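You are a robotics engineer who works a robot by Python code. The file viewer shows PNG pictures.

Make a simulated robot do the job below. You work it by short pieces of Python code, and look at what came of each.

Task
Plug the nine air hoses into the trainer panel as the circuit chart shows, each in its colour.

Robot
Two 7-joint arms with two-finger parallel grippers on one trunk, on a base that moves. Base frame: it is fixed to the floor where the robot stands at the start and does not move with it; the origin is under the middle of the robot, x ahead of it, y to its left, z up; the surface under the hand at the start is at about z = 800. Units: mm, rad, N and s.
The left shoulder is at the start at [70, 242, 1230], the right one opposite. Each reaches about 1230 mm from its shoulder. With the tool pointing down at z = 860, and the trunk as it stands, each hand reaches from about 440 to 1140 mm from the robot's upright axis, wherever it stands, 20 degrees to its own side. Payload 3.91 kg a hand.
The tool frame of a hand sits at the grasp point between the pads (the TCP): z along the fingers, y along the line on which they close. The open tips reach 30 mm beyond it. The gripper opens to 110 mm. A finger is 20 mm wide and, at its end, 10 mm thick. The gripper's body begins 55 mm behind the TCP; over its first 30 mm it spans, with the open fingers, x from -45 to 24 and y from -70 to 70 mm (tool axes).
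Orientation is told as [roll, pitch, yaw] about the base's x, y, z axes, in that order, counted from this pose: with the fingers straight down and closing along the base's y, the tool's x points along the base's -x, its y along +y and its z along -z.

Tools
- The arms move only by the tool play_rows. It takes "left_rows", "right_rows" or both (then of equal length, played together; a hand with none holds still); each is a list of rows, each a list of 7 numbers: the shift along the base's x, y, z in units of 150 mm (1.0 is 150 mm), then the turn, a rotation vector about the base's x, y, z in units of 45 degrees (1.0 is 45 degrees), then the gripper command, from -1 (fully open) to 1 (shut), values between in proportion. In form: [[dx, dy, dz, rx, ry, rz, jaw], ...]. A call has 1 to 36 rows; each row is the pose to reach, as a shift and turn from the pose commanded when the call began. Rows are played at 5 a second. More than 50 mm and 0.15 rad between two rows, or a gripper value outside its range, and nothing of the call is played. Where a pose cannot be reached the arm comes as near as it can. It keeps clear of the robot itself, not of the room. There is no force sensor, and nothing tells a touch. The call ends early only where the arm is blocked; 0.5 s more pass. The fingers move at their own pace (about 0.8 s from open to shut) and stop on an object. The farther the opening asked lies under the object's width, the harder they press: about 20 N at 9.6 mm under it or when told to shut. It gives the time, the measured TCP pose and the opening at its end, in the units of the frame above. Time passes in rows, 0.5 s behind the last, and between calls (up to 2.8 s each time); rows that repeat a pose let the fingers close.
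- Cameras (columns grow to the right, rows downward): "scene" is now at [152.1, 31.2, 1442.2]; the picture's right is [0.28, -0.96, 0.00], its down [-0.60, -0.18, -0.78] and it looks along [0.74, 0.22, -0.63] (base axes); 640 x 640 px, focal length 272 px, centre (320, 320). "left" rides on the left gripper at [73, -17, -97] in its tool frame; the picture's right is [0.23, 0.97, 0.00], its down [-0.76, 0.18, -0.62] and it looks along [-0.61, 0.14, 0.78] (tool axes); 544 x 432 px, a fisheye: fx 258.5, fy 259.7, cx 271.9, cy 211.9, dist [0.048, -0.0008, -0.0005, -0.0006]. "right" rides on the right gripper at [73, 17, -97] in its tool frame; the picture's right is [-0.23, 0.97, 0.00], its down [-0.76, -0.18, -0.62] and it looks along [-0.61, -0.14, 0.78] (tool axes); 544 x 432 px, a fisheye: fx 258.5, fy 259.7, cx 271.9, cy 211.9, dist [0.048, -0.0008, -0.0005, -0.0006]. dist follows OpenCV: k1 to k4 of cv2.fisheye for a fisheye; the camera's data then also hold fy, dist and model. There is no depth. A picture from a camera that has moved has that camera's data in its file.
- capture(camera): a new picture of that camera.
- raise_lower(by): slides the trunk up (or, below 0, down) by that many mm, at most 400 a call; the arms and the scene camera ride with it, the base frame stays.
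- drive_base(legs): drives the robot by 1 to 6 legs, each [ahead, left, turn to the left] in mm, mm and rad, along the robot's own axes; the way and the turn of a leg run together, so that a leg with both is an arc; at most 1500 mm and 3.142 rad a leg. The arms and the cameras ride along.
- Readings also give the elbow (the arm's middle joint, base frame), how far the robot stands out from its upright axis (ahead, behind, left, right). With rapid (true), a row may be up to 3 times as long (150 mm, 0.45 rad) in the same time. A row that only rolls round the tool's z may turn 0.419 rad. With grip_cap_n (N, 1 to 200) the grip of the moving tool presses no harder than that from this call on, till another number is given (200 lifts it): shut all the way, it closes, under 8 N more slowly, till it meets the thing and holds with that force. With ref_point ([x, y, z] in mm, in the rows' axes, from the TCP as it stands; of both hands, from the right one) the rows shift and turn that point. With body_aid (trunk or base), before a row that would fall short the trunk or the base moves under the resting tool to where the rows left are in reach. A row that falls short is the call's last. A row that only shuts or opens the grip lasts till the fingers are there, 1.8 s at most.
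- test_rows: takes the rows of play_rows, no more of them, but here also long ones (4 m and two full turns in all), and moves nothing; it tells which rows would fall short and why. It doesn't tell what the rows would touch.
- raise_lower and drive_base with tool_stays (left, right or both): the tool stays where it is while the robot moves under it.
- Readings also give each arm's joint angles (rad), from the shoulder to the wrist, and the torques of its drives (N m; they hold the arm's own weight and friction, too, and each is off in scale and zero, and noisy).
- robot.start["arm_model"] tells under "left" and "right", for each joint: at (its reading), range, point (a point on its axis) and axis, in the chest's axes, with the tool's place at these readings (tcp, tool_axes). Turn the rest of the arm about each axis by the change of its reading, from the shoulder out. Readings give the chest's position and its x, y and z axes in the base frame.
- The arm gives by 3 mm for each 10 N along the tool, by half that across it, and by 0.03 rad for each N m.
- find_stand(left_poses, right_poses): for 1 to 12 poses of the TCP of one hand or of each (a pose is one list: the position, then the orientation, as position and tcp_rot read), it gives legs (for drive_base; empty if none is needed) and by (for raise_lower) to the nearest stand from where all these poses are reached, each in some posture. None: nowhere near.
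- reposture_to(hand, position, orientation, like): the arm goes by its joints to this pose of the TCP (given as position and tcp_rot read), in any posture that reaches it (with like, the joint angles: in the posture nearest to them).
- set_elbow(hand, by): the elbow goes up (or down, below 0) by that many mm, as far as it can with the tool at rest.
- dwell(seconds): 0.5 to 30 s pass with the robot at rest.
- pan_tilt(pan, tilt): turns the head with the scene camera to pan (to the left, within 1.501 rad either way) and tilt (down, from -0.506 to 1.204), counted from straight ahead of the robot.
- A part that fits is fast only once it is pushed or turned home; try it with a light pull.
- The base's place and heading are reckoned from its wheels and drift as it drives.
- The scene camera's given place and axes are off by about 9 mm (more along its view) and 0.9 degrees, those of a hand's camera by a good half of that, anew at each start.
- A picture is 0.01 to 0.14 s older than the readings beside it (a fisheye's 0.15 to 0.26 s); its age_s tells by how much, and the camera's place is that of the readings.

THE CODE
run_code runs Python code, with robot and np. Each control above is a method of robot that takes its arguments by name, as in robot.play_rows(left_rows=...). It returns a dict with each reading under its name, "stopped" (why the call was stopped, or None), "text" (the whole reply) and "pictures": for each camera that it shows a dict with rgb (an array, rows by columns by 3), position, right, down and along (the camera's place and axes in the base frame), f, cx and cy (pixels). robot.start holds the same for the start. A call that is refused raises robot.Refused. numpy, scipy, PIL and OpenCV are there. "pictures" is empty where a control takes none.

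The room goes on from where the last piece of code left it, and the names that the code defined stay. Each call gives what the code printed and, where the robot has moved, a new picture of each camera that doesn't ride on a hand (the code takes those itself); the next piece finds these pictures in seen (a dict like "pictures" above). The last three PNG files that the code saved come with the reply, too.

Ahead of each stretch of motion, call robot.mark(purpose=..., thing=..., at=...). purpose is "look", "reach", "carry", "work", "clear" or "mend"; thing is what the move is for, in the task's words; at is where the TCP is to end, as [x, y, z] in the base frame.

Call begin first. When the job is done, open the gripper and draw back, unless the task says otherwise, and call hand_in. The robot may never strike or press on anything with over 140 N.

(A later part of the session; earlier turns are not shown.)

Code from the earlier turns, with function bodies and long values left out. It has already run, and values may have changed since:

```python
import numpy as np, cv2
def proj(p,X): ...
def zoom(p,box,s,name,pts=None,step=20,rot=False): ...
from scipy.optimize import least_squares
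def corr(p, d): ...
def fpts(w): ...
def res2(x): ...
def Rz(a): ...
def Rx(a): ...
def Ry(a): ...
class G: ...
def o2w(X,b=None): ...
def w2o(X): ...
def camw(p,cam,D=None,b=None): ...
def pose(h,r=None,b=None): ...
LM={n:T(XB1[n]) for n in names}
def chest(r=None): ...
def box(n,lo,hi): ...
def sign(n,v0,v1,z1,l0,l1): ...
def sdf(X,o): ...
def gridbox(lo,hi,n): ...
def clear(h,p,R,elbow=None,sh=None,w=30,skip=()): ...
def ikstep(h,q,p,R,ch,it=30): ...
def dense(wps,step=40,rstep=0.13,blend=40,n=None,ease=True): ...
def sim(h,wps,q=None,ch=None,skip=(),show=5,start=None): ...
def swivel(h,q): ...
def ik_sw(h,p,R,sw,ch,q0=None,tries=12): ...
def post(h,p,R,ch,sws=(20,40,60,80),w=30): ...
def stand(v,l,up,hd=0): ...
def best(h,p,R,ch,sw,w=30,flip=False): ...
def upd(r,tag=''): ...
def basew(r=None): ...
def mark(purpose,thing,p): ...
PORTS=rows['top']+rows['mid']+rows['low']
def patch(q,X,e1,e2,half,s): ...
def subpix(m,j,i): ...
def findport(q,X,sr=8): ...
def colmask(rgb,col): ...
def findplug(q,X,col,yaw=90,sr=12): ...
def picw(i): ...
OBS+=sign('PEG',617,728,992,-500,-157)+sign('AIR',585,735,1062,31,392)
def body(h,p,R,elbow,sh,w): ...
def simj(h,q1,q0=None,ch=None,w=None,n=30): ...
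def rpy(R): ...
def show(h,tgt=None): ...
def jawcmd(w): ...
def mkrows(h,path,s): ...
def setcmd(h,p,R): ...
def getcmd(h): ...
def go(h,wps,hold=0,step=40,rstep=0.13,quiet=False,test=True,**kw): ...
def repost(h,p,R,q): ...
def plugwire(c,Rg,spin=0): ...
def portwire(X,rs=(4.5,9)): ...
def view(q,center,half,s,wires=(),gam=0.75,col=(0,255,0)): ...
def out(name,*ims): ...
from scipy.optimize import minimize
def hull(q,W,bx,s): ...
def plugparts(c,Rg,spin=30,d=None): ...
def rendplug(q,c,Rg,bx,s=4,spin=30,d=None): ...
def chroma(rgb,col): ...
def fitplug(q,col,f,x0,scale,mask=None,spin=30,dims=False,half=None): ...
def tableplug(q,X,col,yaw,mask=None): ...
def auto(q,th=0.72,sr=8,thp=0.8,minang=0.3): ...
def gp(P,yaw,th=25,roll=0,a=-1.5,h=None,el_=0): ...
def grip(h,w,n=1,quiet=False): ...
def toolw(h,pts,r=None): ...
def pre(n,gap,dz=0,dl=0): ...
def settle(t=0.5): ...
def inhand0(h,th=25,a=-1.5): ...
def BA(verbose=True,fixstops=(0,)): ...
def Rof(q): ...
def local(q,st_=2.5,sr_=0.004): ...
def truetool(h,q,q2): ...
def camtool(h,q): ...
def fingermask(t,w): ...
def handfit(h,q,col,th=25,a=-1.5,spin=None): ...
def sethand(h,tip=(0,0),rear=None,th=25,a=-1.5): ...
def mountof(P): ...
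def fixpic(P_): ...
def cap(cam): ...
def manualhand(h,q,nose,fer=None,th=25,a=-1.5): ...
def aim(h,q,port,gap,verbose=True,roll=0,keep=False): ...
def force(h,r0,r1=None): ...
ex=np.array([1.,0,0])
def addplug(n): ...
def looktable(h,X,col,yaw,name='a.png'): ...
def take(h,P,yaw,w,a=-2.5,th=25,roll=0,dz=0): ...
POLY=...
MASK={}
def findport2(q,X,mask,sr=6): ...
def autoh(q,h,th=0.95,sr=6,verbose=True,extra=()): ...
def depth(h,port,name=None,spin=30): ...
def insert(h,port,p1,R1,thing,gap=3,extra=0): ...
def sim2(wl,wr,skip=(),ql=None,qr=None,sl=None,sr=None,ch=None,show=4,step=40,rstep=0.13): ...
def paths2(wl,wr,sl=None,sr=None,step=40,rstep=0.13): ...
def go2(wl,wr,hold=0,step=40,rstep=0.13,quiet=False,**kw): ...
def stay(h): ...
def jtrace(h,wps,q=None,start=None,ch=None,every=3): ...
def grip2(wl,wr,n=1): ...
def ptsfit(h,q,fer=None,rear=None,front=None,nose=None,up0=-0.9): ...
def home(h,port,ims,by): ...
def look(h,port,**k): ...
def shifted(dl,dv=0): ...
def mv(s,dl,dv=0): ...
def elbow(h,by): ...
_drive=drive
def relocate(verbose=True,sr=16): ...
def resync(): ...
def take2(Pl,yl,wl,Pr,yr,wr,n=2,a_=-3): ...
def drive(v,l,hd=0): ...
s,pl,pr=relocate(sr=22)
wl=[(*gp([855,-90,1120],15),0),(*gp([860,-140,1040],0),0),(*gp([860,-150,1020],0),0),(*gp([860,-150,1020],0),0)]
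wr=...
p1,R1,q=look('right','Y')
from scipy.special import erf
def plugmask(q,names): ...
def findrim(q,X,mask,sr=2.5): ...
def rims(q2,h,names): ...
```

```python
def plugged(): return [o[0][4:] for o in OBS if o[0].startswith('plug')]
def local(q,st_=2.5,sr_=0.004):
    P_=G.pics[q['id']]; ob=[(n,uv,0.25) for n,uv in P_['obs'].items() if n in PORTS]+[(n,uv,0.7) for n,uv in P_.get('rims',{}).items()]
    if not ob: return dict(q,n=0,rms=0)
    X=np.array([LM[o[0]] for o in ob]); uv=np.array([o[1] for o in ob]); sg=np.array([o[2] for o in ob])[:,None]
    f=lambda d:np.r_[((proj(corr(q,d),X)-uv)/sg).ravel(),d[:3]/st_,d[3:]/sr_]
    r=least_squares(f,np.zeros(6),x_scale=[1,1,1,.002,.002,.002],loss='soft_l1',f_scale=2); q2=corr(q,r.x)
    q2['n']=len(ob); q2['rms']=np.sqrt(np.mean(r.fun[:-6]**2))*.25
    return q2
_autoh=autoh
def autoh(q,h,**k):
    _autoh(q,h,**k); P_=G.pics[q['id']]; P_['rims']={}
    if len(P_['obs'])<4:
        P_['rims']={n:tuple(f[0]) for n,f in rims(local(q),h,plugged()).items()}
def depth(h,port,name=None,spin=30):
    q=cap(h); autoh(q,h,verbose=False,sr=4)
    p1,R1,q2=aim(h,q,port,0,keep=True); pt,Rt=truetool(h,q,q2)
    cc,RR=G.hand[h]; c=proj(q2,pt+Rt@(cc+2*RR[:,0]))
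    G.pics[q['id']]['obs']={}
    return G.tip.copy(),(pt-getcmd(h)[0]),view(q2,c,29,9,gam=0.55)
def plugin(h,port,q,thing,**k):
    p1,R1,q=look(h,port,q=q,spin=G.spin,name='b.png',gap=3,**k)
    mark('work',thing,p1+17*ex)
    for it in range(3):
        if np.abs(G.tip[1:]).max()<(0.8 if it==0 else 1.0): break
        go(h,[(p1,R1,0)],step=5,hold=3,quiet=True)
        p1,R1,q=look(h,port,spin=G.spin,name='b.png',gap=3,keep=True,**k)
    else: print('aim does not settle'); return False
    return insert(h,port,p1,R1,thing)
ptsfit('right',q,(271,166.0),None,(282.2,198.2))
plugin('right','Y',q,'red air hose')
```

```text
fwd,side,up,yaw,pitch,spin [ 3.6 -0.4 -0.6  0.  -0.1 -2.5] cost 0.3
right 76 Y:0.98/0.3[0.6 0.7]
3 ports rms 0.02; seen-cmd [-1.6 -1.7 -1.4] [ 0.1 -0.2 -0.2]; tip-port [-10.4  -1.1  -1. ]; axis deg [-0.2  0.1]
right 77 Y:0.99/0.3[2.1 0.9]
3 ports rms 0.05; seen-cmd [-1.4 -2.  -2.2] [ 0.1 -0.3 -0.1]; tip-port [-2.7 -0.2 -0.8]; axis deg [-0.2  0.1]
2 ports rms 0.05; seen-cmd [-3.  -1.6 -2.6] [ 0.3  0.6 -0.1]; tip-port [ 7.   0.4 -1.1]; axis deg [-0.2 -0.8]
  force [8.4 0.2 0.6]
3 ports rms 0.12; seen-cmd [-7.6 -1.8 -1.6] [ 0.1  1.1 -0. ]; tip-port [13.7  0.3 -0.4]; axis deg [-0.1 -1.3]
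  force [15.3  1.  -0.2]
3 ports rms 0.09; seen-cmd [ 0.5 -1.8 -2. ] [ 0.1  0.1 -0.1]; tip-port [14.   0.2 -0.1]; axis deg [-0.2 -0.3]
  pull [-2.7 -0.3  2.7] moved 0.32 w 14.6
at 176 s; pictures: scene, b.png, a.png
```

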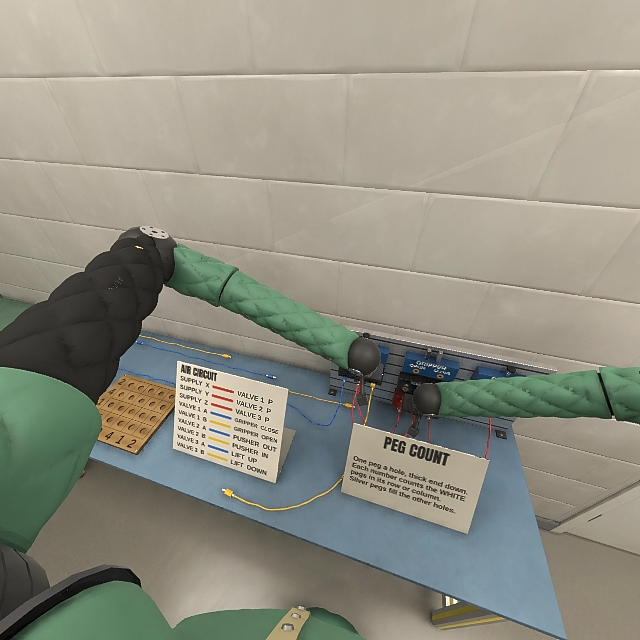

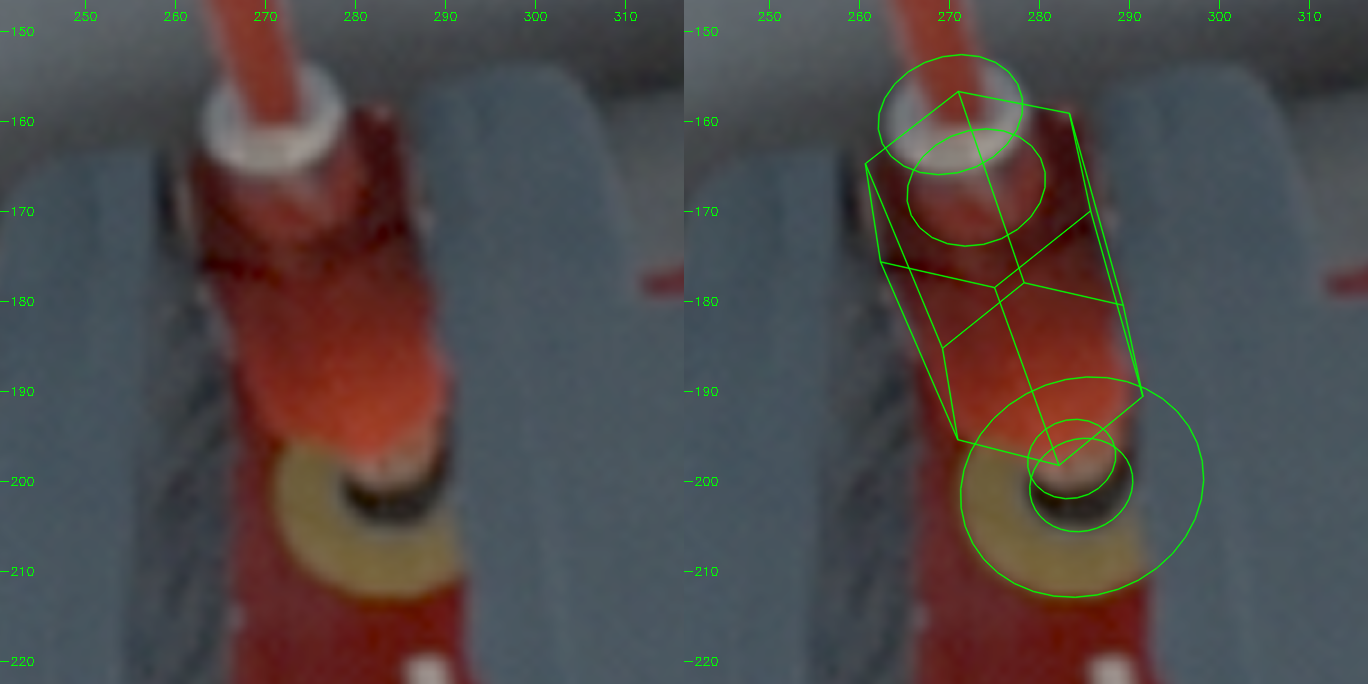

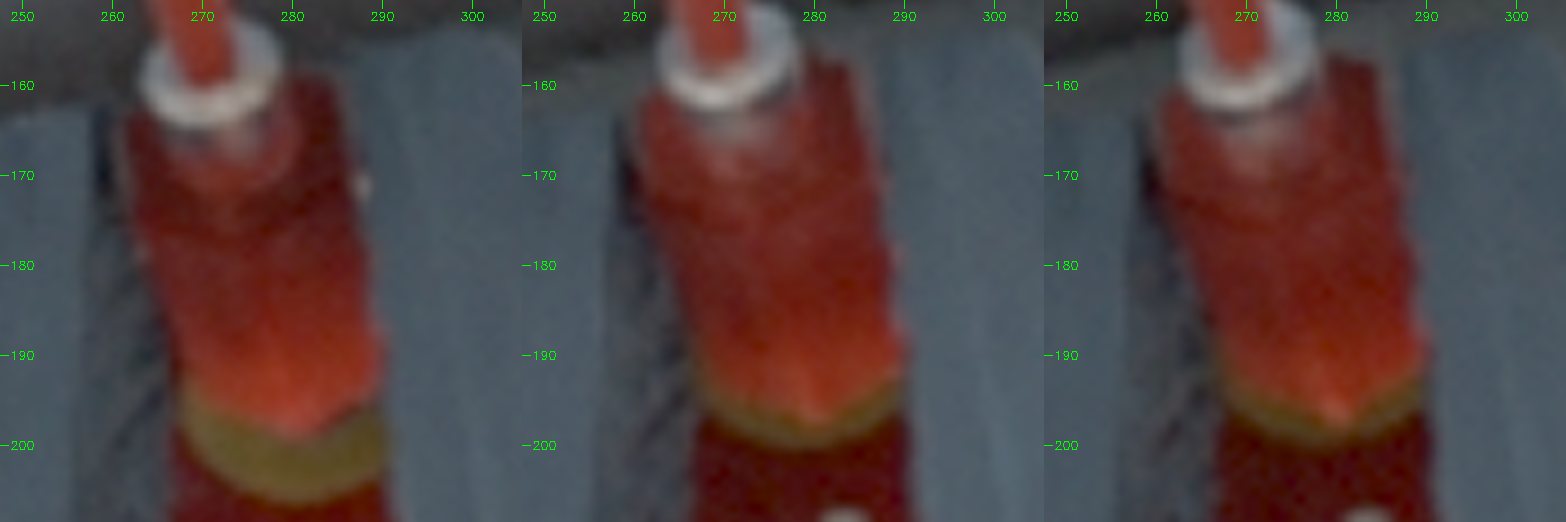

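```python
def release(h,port,thing,w=30):
    pc,Rc=getcmd(h); mark('clear',thing,pc-45*Rc[:,2]); grip(h,w,n=2,quiet=True); addplug(port)
    q=cap(h); M0=MASK[h]; p,R=pose(h,G.pics[q['id']]['rd']); m=np.ones_like(M0)
    cv2.fillPoly(m,[np.round((np.array(POLY[h][3])-0.75)/2.5).astype(np.int32)],0)
    for s_ in(1,-1):
        W=p+np.vstack([gridbox([-11,s_*(w/2-1),5],[11,s_*(w/2+11),31],[2,2,2]),gridbox([-11,s_*(w/2-1),-60],[11,s_*(w/2+17),5],[2,2,4])])@R.T
        cv2.fillConvexPoly(m,cv2.convexHull(np.round(proj(q,W)).astype(np.int32)),0)
    MASK[h]=cv2.erode(m,np.ones((5,5),np.uint8))
    try:
        _autoh(q,h,verbose=False,sr=4); P_=G.pics[q['id']]; P_['rims']={}
        for _ in range(2): P_['rims']={n:tuple(f[0]) for n,f in rims(local(q),h,plugged()).items()}
        q2=local(q); print('rims',list(P_['rims']),'ports',list(P_['obs'])); P_['obs']={}
    finally: MASK[h]=M0
    c=proj(q2,LM[port]-10*ex)
    out('c.png',view(q2,c,27,12,gam=0.55),view(q2,c,27,12,plugwire(LM[port]-11.25*ex,np.eye(3),G.spin)+portwire(LM[port],(9.2,)),gam=0.55))
release('right','Y','red air hose')
```

```text
rims ['X', 'Y'] ports ['3A']
at 177 s; pictures: scene, c.png
```

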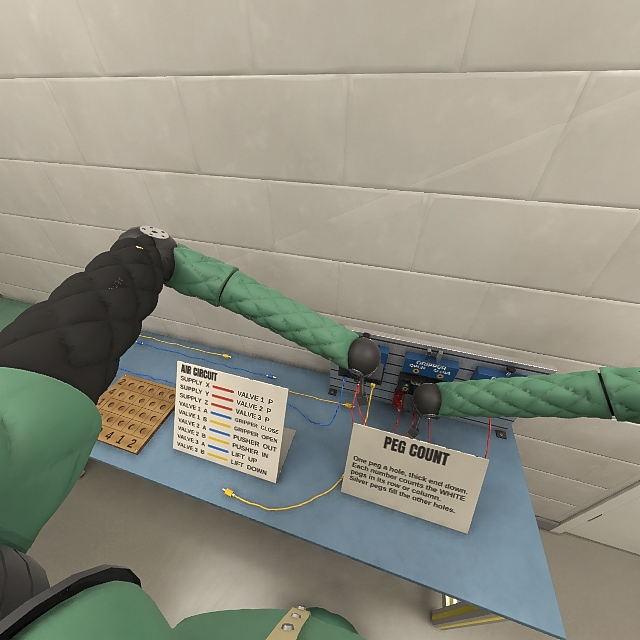

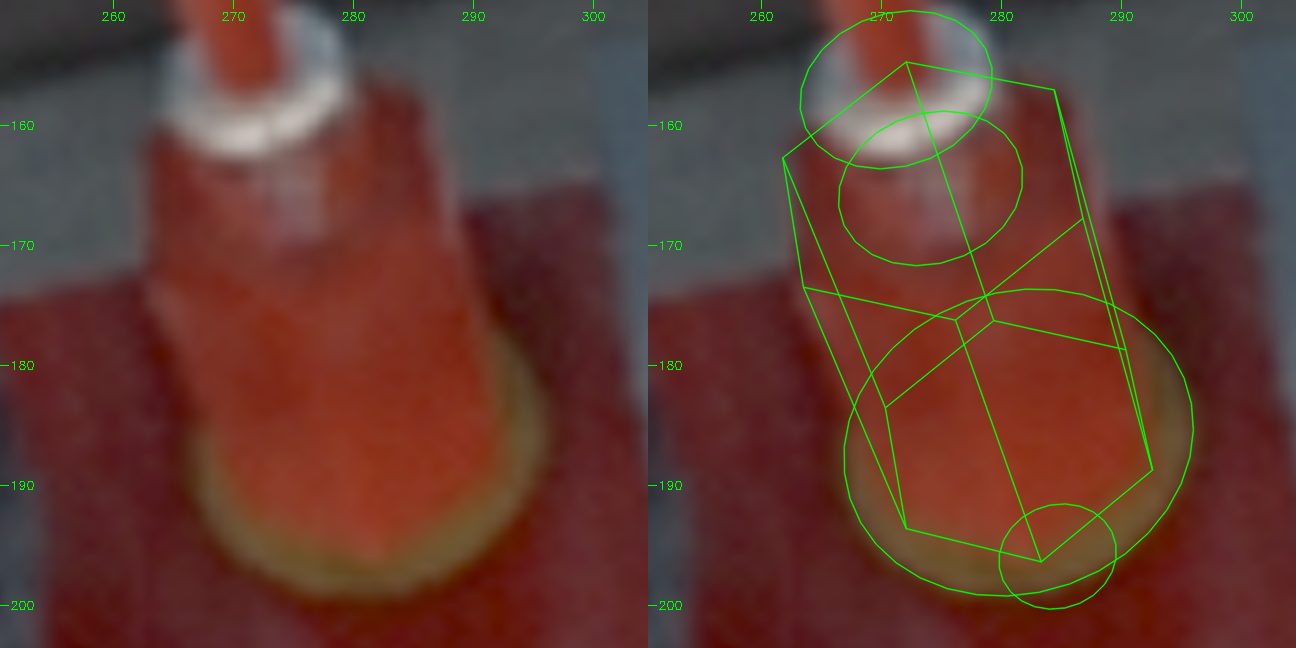

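```python
wr=[(*gp(LM['Y']+[-24,0,30],0,el_=-3),30),(*gp(LM['Y']+[-34,-10,110],0,el_=-6),30),(*gp([850,-480,1080],-20),30),(*gp([840,-590,1130],-45),30),(*gp([840,-590,1130],-45),30),(*gp([840,-590,1130],-45),30)]
wl=[stay('left'),stay('left'),(*gp([860,-200,1010],0),0),(*gp(pre('2P',32,25,15),0),0),(*gp(pre('2P',24,0,1),0),0),(*gp(pre('2P',11,0,1),0),0,0.5)]
sim2(wl,wr,step=34,skip=[('finger','plugY')])
mark('carry','red air hose',gp(pre('2P',-13),0)[0])
go2(wl,wr,hold=3,step=34)
sethand('left',(0.2,-0.6),a=-3.5)
p1,R1,q=look('left','2P')
zoom(q,(0,0,544,432),2,'b.png');
```

```text
left q [ 1.39  0.18 -2.    1.66 -2.29  1.17 -1.39] err 0.2 lim 0.51 | finger/valve 26@15, cam/PEG 30@14, housing/top 30@15, finger/supply 51@15
right q [ 1.82  1.08 -2.18  2.15 -2.12  1.34 -1.15] err 0.3 lim 0.36 | finger/supply 8@0, housing/valve 10@0, finger/plugX 13@0, finger/plugZ 16@0
rows 16 arm-arm (70, 'housing', 'wrist', 0) plug distance 215 313
left t=181.3 p=[ 875.8 -344.7  970. ] w=14.9 q=[ 1.39  0.18 -2.    1.67 -2.3   1.18 -1.37] sw=12 elbow=[ 748.  109. 1366.] trunk=1475.6 err=[ 0.5 -1.7  1.7] [-0.    0.13  0.06]
right t=181.3 p=[ 829.5 -583.2 1153.9] w=29.7 q=[ 1.82  1.1  -2.17  2.17 -2.14  1.35 -1.15] sw=17 elbow=[ 504. -911. 1523.] trunk=1475.6 err=[-0.5 -3.3 -2. ] [ 0.04 -0.18  0.33]
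left 82 2B:0.98/1.0[1.7 1.8] 2P:0.97/0.4[1.3 1.8] 3A:0.99/1.0[2.5 1.9] LD:0.98/1.0[-0.4  0.5]
4 ports rms 0.06; seen-cmd [-0.5 -3.2  0.7] [0.1 0.1 0.1]; tip-port [-9.5 -1.9  0. ]; axis deg [ 0.1 -0.1]
at 181 s; pictures: scene, a.png, b.png
```

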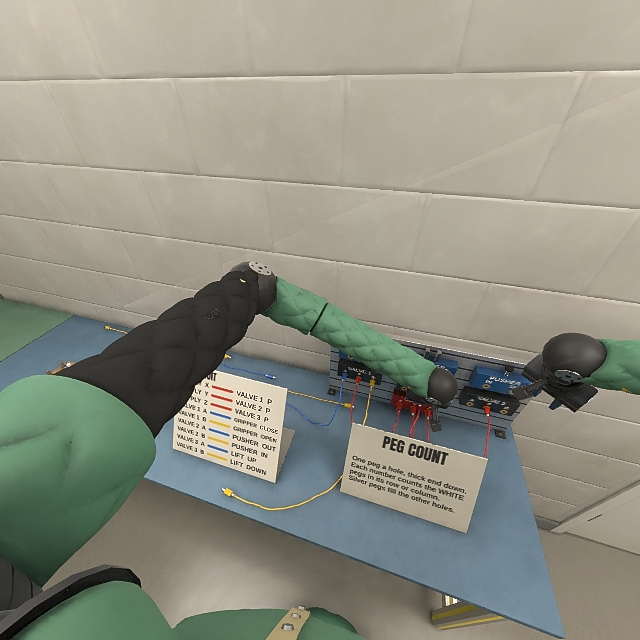

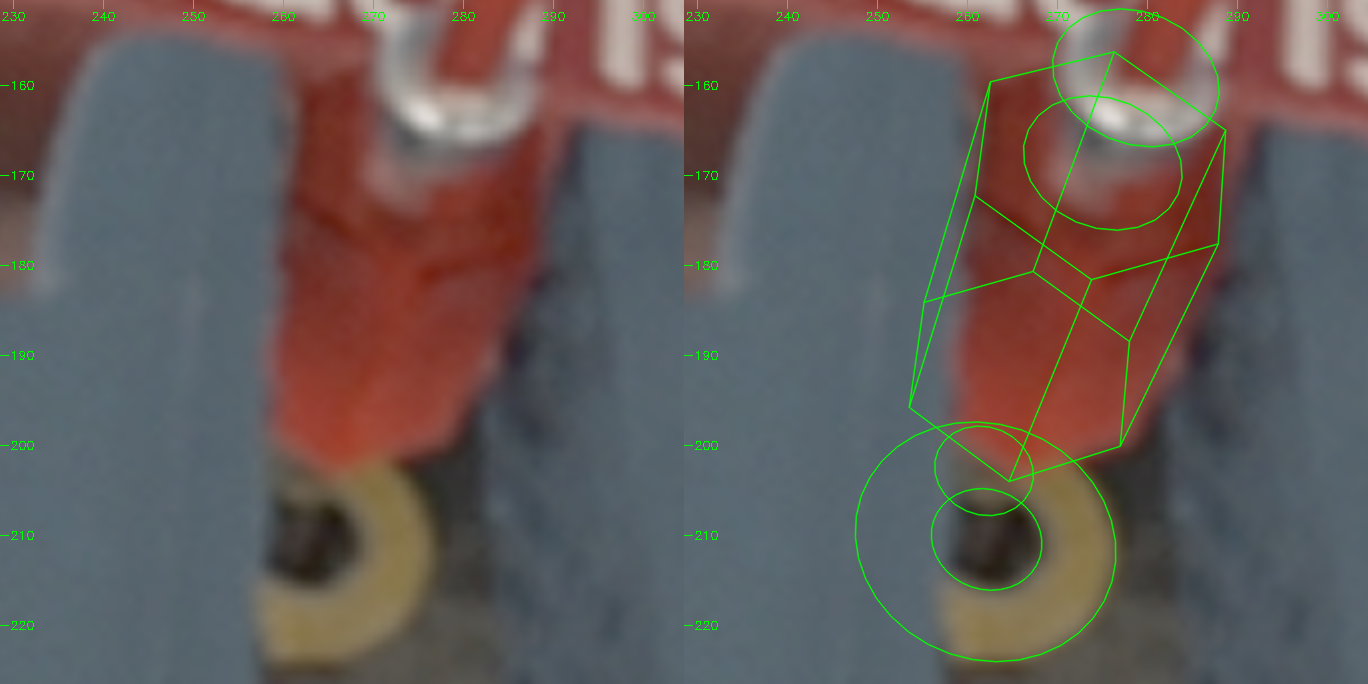

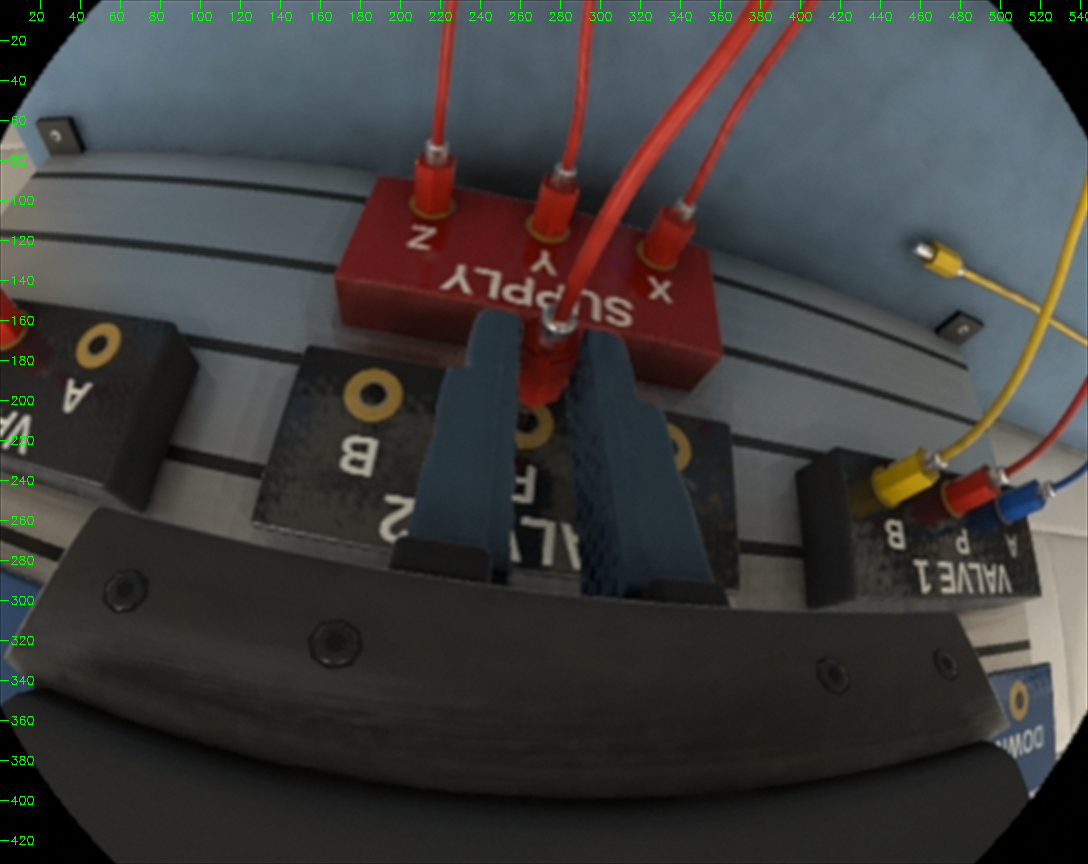

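```python
ptsfit('left',q,(278.3,166.8),(274,181.3),(265.7,203.5),(263.3,206.7))
ok=plugin('left','2P',q,'red air hose')
```

```text
fwd,side,up,yaw,pitch,spin [ 2.9  0.3 -0.5  0.7 -1.1 -0.8] cost 2.1
left 82 2B:0.98/1.0[1.7 1.8] 2P:0.97/0.4[1.3 1.8] 3A:0.99/1.0[2.5 1.9] LD:0.98/1.0[-0.4  0.5]
4 ports rms 0.06; seen-cmd [-0.5 -3.2  0.7] [0.1 0.1 0.1]; tip-port [-10.1  -1.6  -0.3]; axis deg [ 0.8 -1.2]
left 83 2A:0.98/0.4[1.8 0.7] 2B:0.98/1.0[2.5 1.1] 3A:0.99/1.0[3.3 1.4] LD:0.98/1.0[ 1.4 -0.1]
4 ports rms 0.06; seen-cmd [-0.3 -2.6 -0.1] [ 0.2  0.1 -0.3]; tip-port [-2.8  0.4 -0.7]; axis deg [-0.7  0. ]
4 ports rms 0.04; seen-cmd [-2.9 -2.6  0.2] [ 0.3  0.4 -0.1]; tip-port [6.3 0.1 0.1]; axis deg [-0.5 -0.2]
  force [ 6.2 -3.1  0.2]
4 ports rms 0.06; seen-cmd [-7.3 -3.   0.7] [ 0.4  1.  -0. ]; tip-port [13.1 -0.1  0.1]; axis deg [-0.4 -0.9]
  force [18.5 -4.4  4.2]
4 ports rms 0.07; seen-cmd [ 1.2 -3.   0. ] [ 0.3 -0.2  0.1]; tip-port [13.  -0.1  0.3]; axis deg [-0.3  0.4]
  pull [-4.  -2.4 -1.2] moved -0.04 w 15.0
at 187 s; pictures: scene, b.png, a.png
```

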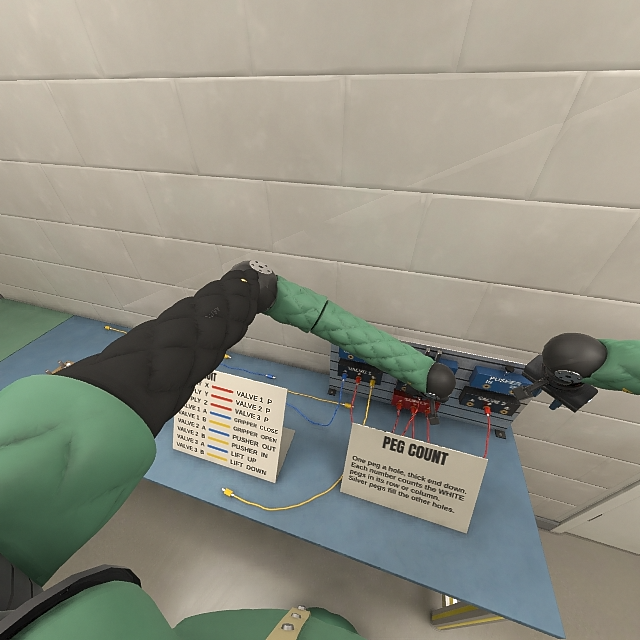

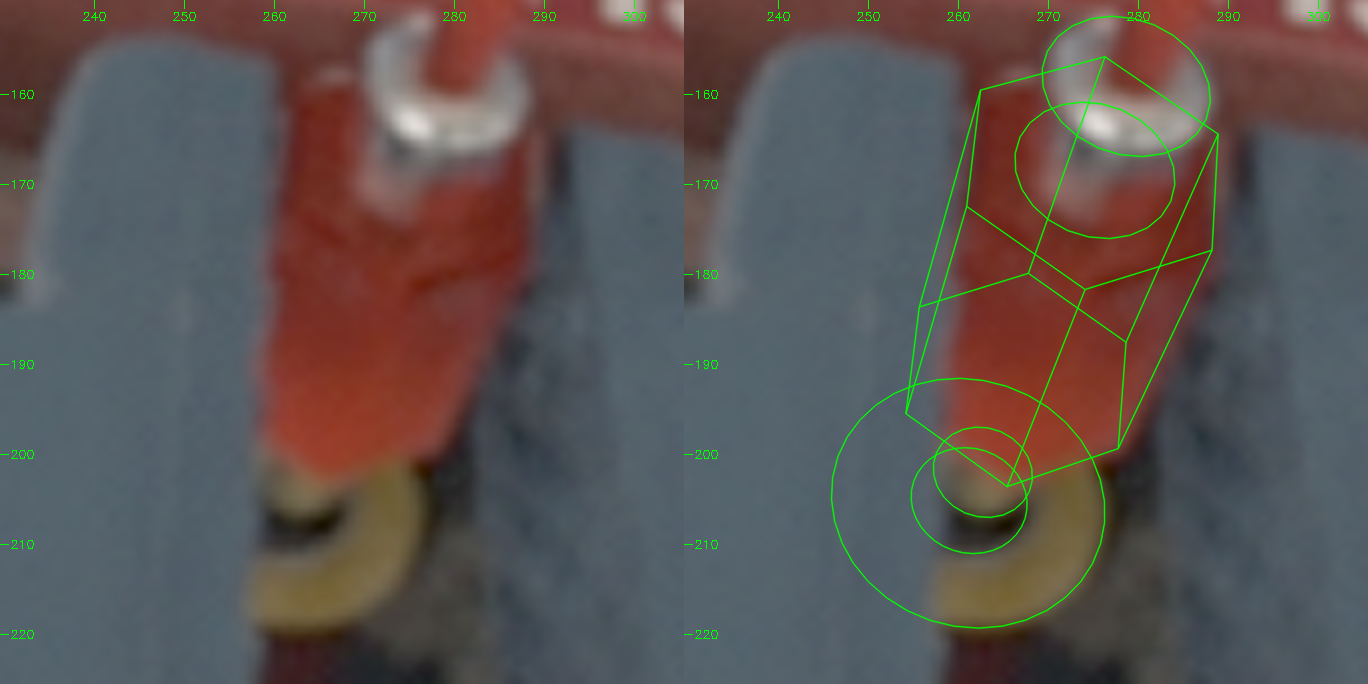

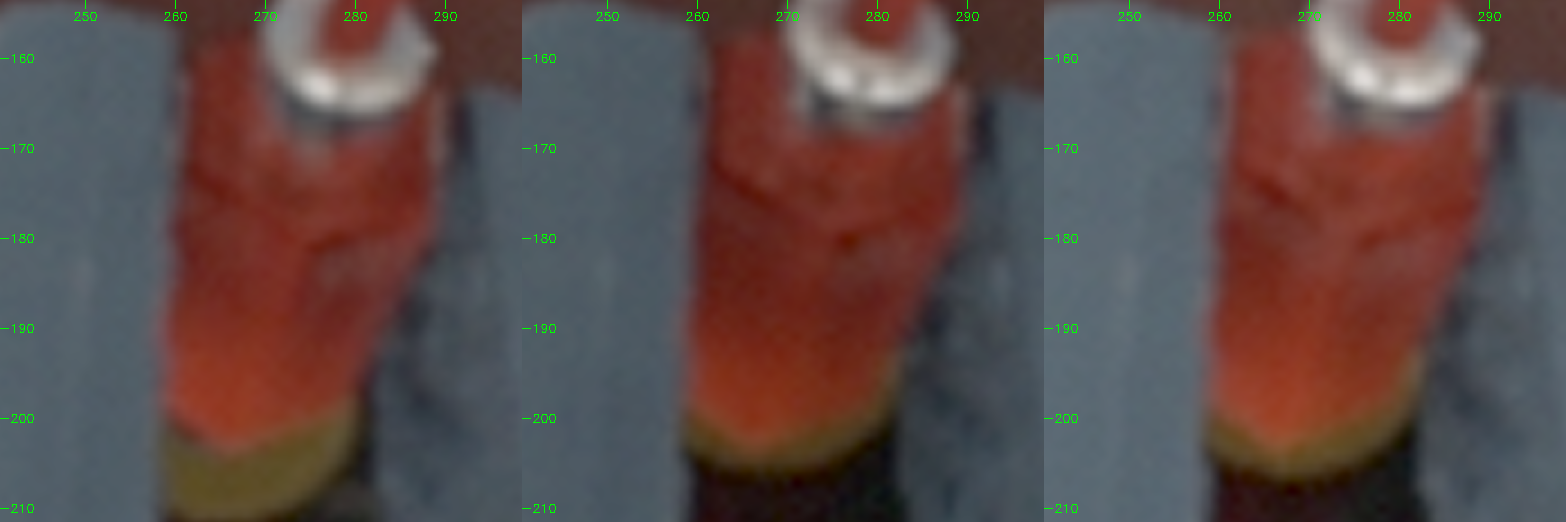

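```python
release('left','2P','red air hose')
keys=[('Y2l','left',gp(LM['Y2l'],90)),('Y2l+','left',gp(LM['Y2l']+[0,190,30],90)),('Y2r','right',gp([897,65,807],-90)),('B3l','left',gp(LM['B3l']-[8,0,0],90)),('B3r','right',gp(LM['B3r']-[4,0,0],-90)),
('3B','right',gp(pre('3B',-13),0)),('LD','left',gp(pre('LD',-13),0)),('2B','left',gp(pre('2B',-13),0)),('PO','right',gp(pre('PO',-13),0)),('B2l','left',gp([850,375,807],90))]
for S in [(160,60,244),(160,180,244),(200,180,244)]:
    print(S); ch=stand(*S)
    for nm,h,pr_ in keys: print('  ',nm,h,'|',best(h,*pr_,ch,15),'|',best(h,*pr_,ch,30))
```

```text
rims ['Z', '1P', 'X', '1B', 'Y', '2P'] ports ['2B', '3A', 'LD']
(160, 60, 244)
   Y2l left | [ 1.1  0.8 -1.8  1.5 -2.2  1.3 -0.7] AIR 87 | [ 1.3  0.8 -2.2  1.5 -2.   1.1 -0.6] AIR 92
   Y2l+ left | [ 1.   1.  -1.6  1.3 -2.2  1.2 -1. ] wall 108 | [ 1.3  1.  -2.1  1.3 -2.   1.1 -0.9] wall 105
   Y2r right | [ 1.2  0.1 -2.1  1.3 -1.9  1.4 -0.3] AIR 60 | [ 1.4  0.1 -2.3  1.3 -1.7  1.2 -0.2] AIR 74
   B3l left | [ 1.   0.9 -1.5  0.9 -2.1  1.  -1.3] wall 69 | [ 1.1  0.9 -1.9  0.9 -1.9  0.9 -1.3] wall 67
   B3r right | [ 1.2 -0.2 -2.1  0.9 -1.8  1.4 -0.4] wall 55 | [ 1.3 -0.2 -2.3  0.9 -1.5  1.3 -0.4] wall 54
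   3B right | [ 1.   1.3 -1.5  1.6 -1.9  0.7 -2.7] gadget 104 | [ 1.6  1.2 -2.2  1.6 -1.8  0.5 -2.6] gadget 101
   LD left | [ 1.5  0.1 -2.   1.7 -2.1  1.2 -1.4] gadget 123 | [ 1.7  0.1 -2.2  1.7 -2.   1.  -1.3] gadget 126
   2B left | none | none
   PO right | [ 1.4  1.4 -1.8  1.7 -1.9  0.8 -2.7] gadget 141 | [ 2.   1.2 -2.5  1.7 -1.8  0.6 -2.6] gadget 143
   B2l left | [ 1.2  0.7 -1.9  1.6 -2.2  1.4 -0.4] AIR 4 | [ 1.4  0.6 -2.2  1.6 -2.   1.2 -0.3] AIR 26
(160, 180, 244)
   Y2l left | [ 1.2  0.7 -1.9  1.5 -2.1  1.3 -0.5] wall 98 | [ 1.4  0.6 -2.2  1.5 -2.   1.2 -0.4] wall 94
   Y2l+ left | [ 1.1  0.9 -1.7  1.5 -2.2  1.3 -0.8] wall 105 | [ 1.4  0.9 -2.1  1.5 -2.   1.1 -0.7] wall 101
   Y2r right | [ 1.2  0.3 -2.   1.4 -2.   1.4 -0.3] AIR 53 | [ 1.4  0.3 -2.3  1.4 -1.8  1.2 -0.2] AIR 73
   B3l left | [ 1.   0.9 -1.6  1.1 -2.2  1.1 -1.1] wall 68 | [ 1.2  0.9 -2.   1.1 -2.   1.  -1. ] wall 65
   B3r right | [ 1.2  0.1 -2.   1.1 -1.9  1.4 -0.3] wall 53 | [ 1.3 -0.  -2.3  1.1 -1.6  1.3 -0.3] wall 52
   3B right | none | none
   LD left | [ 1.5 -0.1 -2.   1.4 -2.1  1.2 -1.4] gadget 123 | [ 1.6 -0.1 -2.1  1.4 -1.9  1.  -1.4] gadget 126
   2B left | none | none
   PO right | none | none
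   B2l left | [ 1.2  0.5 -2.   1.6 -2.1  1.4 -0.3] AIR 19 | [ 1.4  0.4 -2.3  1.6 -1.9  1.2 -0.2] AIR 37
(200, 180, 244)
   Y2l left | [ 1.2  0.7 -1.9  1.6 -2.2  1.4 -0.5] wall 96 | [ 1.4  0.7 -2.2  1.6 -2.   1.2 -0.4] wall 92
   Y2l+ left | [ 1.1  1.  -1.7  1.6 -2.2  1.3 -0.8] wall 104 | [ 1.4  0.9 -2.2  1.6 -2.1  1.1 -0.6] wall 100
   Y2r right | [ 1.2  0.4 -2.   1.5 -2.   1.4 -0.2] top 62 | [ 1.4  0.3 -2.3  1.5 -1.8  1.2 -0.2] plate 65
   B3l left | [ 1.   1.  -1.6  1.3 -2.2  1.2 -1. ] wall 68 | [ 1.2  1.  -2.   1.3 -2.   1.  -1. ] wall 64
   B3r right | [ 1.2  0.1 -2.1  1.2 -1.9  1.4 -0.3] wall 50 | [ 1.4  0.  -2.3  1.2 -1.7  1.3 -0.2] wall 49
   3B right | none | none
   LD left | [ 1.5 -0.1 -2.   1.5 -2.1  1.2 -1.4] gadget 121 | [ 1.7 -0.2 -2.1  1.5 -1.9  1.1 -1.3] gadget 124
   2B left | none | none
   PO right | [ 1.1  1.5 -1.5  1.6 -1.7  0.7 -3. ] gadget 141 | none
   B2l left | [ 1.2  0.5 -2.   1.7 -2.1  1.4 -0.2] AIR 28 | [ 1.4  0.4 -2.3  1.7 -1.9  1.2 -0.1] AIR 46
at 188 s; pictures: scene, c.png
```

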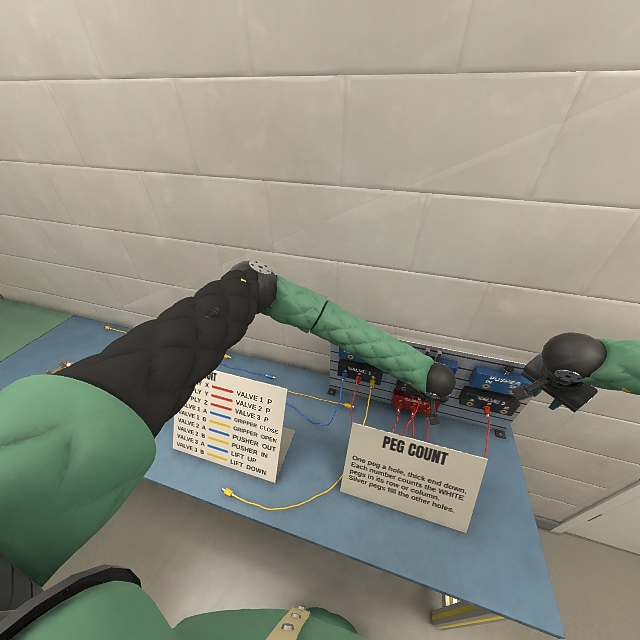

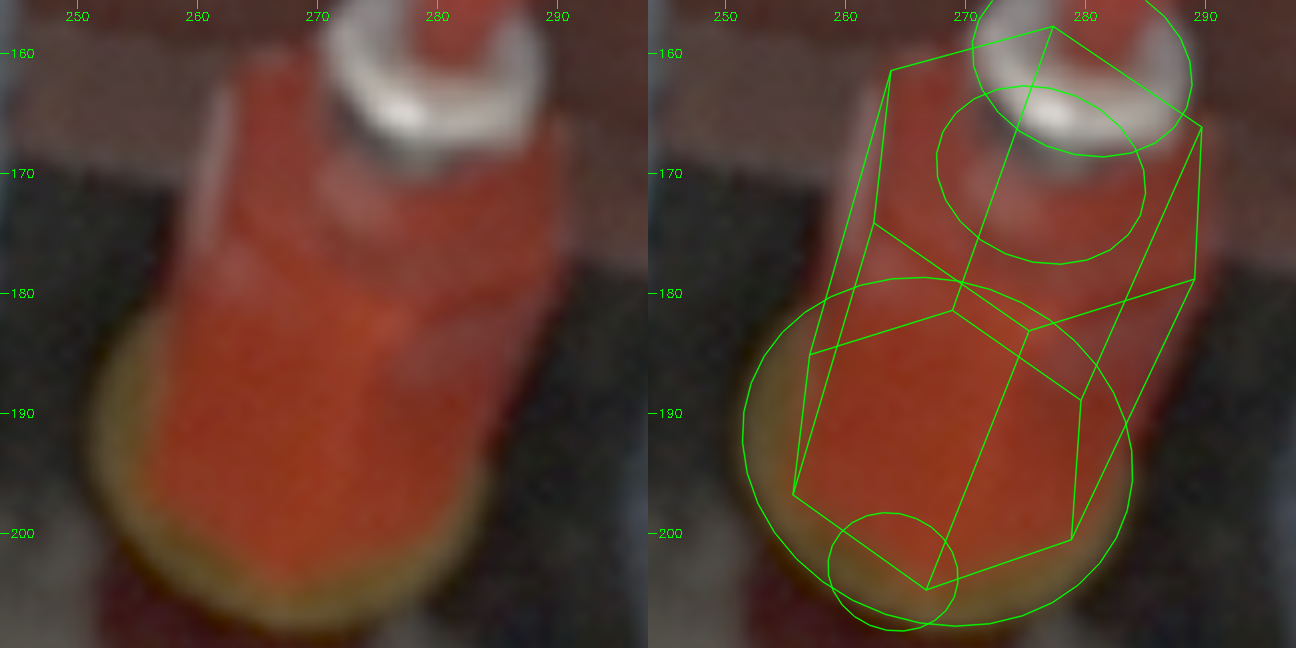

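```python
pc,Rc=getcmd('left')
w=[(pc-45*Rc[:,2],Rc,30),(*gp([850,-200,1110],25),30),(*gp([860,60,1130],55),30)]
sim('left',w,skip=[('finger','plug2P')]); go('left',w)
mark('reach','yellow air hose',gp(LM['Y2l'],90)[0])
drive(165,45)
s,pl,pr=relocate(sr=16)
A=LM['Y2l']
w=[(*gp(A+[-10,-30,260],85),30),(*gp(A+[0,0,40],90),30)]
sim('left',w+[(*gp(A,90),30),(*gp(A+[0,190,15],90),15)])
```

```text
left q [ 1.6   0.85 -1.91  2.07 -2.06  1.54 -0.9 ] elbow [ 607.  417. 1478.] err 0.3 | finger/valve 13@0/25, housing/top 18@0/25, finger/top 33@3/25, housing/gadget 33@0/25, finger/plate 44@0/25
left t=191.0 p=[ 853.6   45.2 1158.2] w=29.8 q=[ 1.61  0.84 -1.9   2.08 -2.06  1.56 -0.89] sw=11 elbow=[ 604.  421. 1478.] trunk=1473.3 err=[ 1.7 -3.2  2.3] [-0.17  0.19 -0.02]
base [1.65925e+02 4.51870e+01 1.00000e-02]
scene 88 2A:0.94[1.8 1.4] 2B:0.95[2.3 1.8] 3A:0.95[2.7 2.8] 3B:0.95[3.3 2.9] GO:0.96[1.6 1. ] LD:0.96[ 1.1 -0.3] LU:0.96[1.2 0.3] PI:0.90[3.2 2.3] PO:0.94[3.2 2.3] B1l:0.93[-3.3  2.9 -1.8] B3l:0.93[-2.4  4.5 -1.7] B3r:0.87[-0.9  2.1 -0.6] Y2l:0.97[-1.7  3.  -1.1] Y3l:0.96[-3.   6.1 -2.3] Y3r:0.96[-1.   2.7 -0.7]
left 89 Y2l:0.97[0.6 4.5 0.1] Y3r:0.98[0.9 3.3 0.4]
right 90 2A:0.98[-0.3  1.7] 2B:0.94[0.7 1.9] 3A:0.89[2.4 2.3] GC:0.97[0.5 1.2] GO:0.99[-0.3  1.1]
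base [1.66081e+02 4.73420e+01 7.00000e-03] n 22 rms px 0.54
left q [ 1.23  1.   -2.    1.3  -2.05  1.05 -0.94] elbow [ 537.  723. 1355.] err 0.3 | finger/table 4@24/34, wrist/wall 59@22/34, housing/wall 62@22/34, housing/table 71@24/34, cam/table 78@24/34
at 194 s; pictures: scene
```

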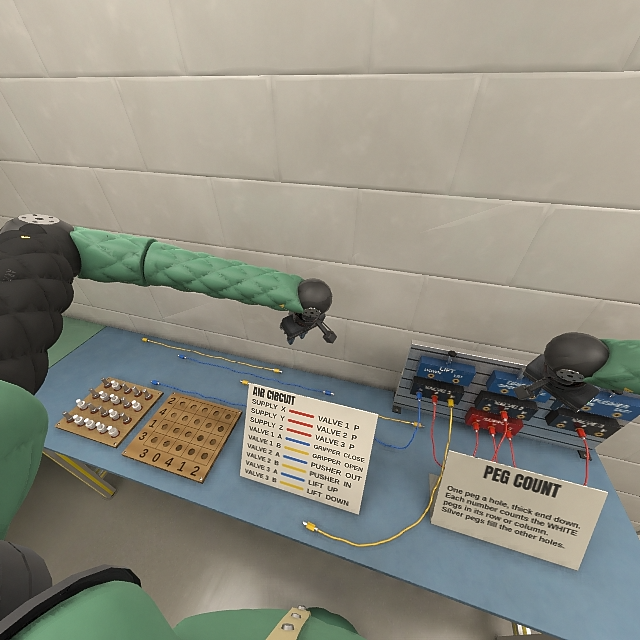

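```python
s=cap('scene')
from PIL import Image
Image.fromarray(s['rgb']).resize((1280,1280),Image.LANCZOS).save('a.png')
```

```text
at 194 s; pictures: a.png
```

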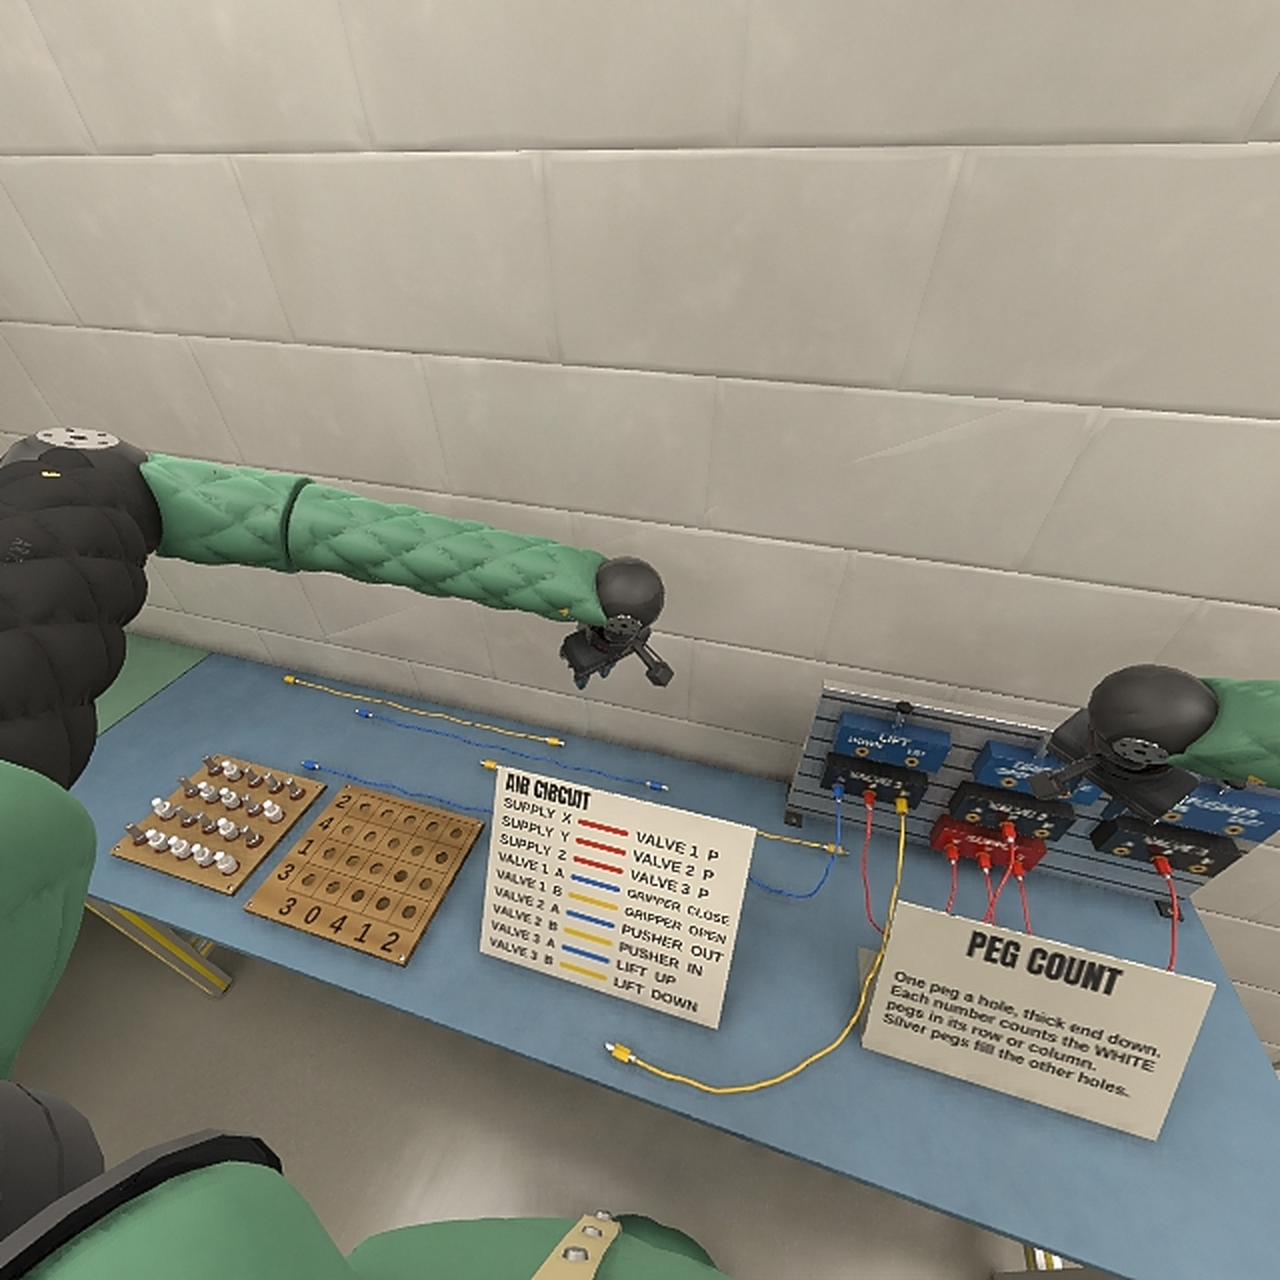

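```python
A=LM['Y2l']
w=[(*gp(A+[-10,-30,260],85),30),(*gp(A+[0,0,40],90),30)]
mark('reach','yellow air hose',gp(A,90)[0])
sim('left',w)
go('left',w,hold=2); resync()
P,yw=looktable('left',A,'Y',90)
```

```text
left q [ 1.27  0.88 -1.99  1.53 -2.11  1.25 -0.66] elbow [ 586.  684. 1353.] err 0.0 | finger/table 43@21/22, wrist/wall 59@21/22, housing/wall 62@21/22, flange/wall 80@21/22, cam/wall 86@21/22
left t=197.3 p=[898.8 522.9 873.4] w=29.8 q=[ 1.28  0.9  -1.98  1.55 -2.12  1.26 -0.65] sw=22 elbow=[ 581.  690. 1356.] trunk=1474.9 err=[0.8 0.4 0.4] [ 0.27 -0.05 -0.14]
plug [896.8 541.8 807. ] yaw 89.7 cost 0.6 moved [-1.2  5.1 -0.1]
at 197 s; pictures: scene, a.png
```

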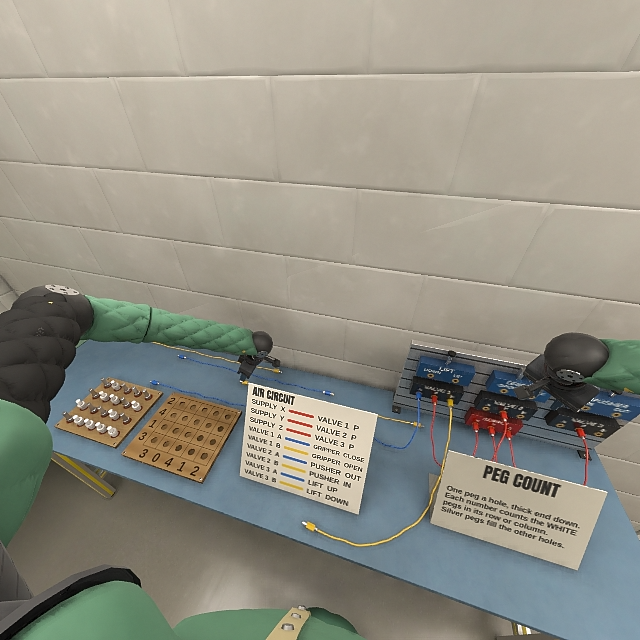

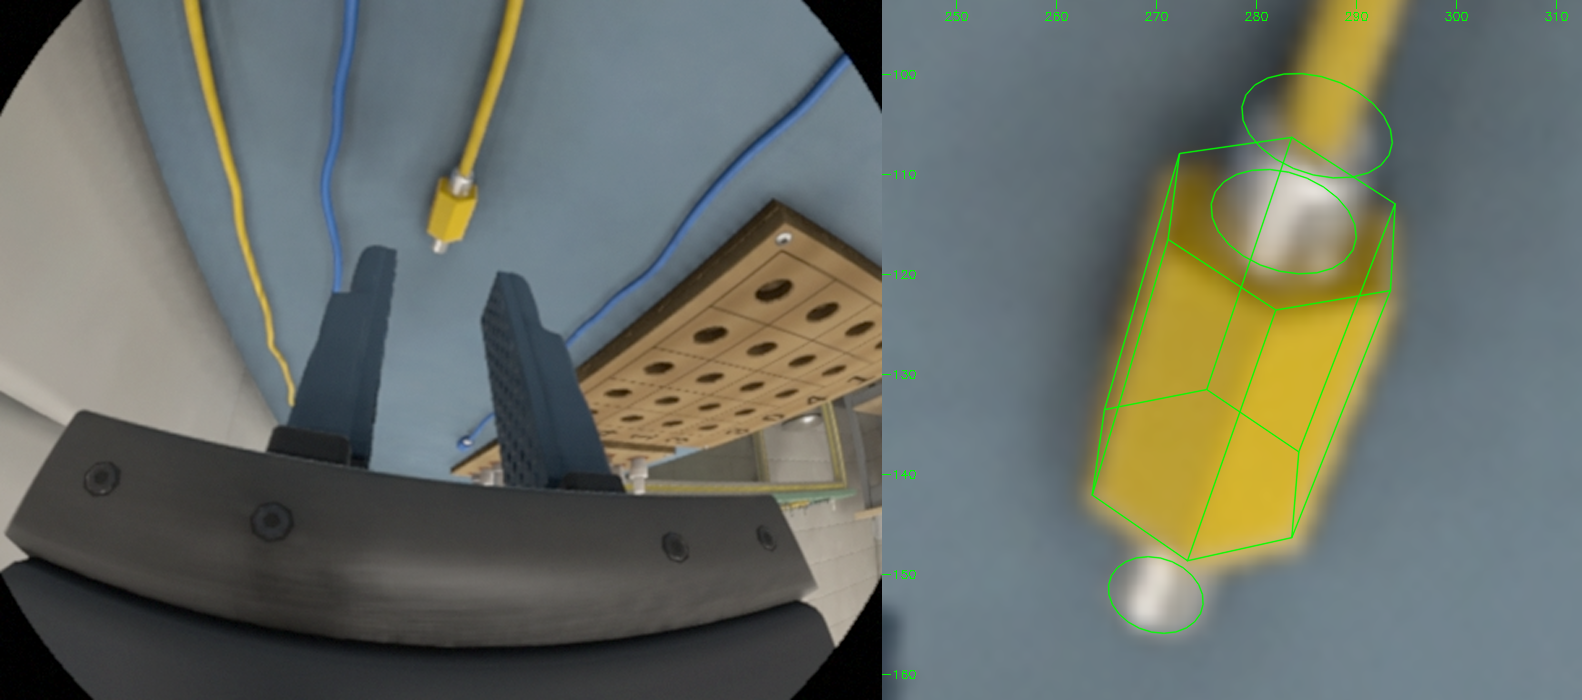

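```python
take('left',P,yw,30,a=-3); G.still.discard('Y2l'); G.still.discard('Y2r')
PL=P.copy()
B=np.array([897.,LM['Y2r'][1]+190,807])
wl=[(*gp(PL+[0,60,15],90,a=-3),0),(*gp(PL+[0,190,25],90,a=-3),0),(*gp(PL+[0,190,25],90,a=-3),0)]
wr=[(*gp([870,-100,1170],-75),30),(*gp(B+[-5,0,250],-90),30),(*gp(B+[0,0,40],-90),30)]
r=sim2(wl,wr,show=6)
```

```text
left t=198.2 p=[897.9 526.9 832.5] w=29.8 q=[ 1.22  0.86 -1.98  1.48 -2.14  1.21 -0.65] sw=23 elbow=[ 582.  680. 1334.] trunk=1474.9 err=[ 1.2  0.7 -0.4] [0.27 0.15 0.19]
left t=198.9 p=[897.9 525.9 833.2] w=14.6 q=[ 1.22  0.86 -1.98  1.48 -2.13  1.21 -0.65] sw=23 elbow=[ 582.  680. 1334.] trunk=1474.9 err=[ 1.1 -0.3  0.3] [0.21 0.05 0.14]
left q [ 1.24  1.01 -1.98  1.32 -2.05  1.06 -0.95] err 0.3 lim 0.58 | finger/table 3@0, wrist/wall 60@7, housing/wall 63@7, housing/table 70@0, cam/table 78@0, housing/board 81@0
right q [ 1.3   0.13 -2.06  1.33 -1.85  1.44 -0.21] err 0.1 lim 0.36 | finger/table 42@18, finger/gadget 47@5, finger/plate 49@9, finger/top 58@9, wrist/wall 60@18, housing/wall 63@18
rows 19 arm-arm (325, 'upper', 'upper', 18) plug distance 657 934
at 199 s; pictures: scene
```

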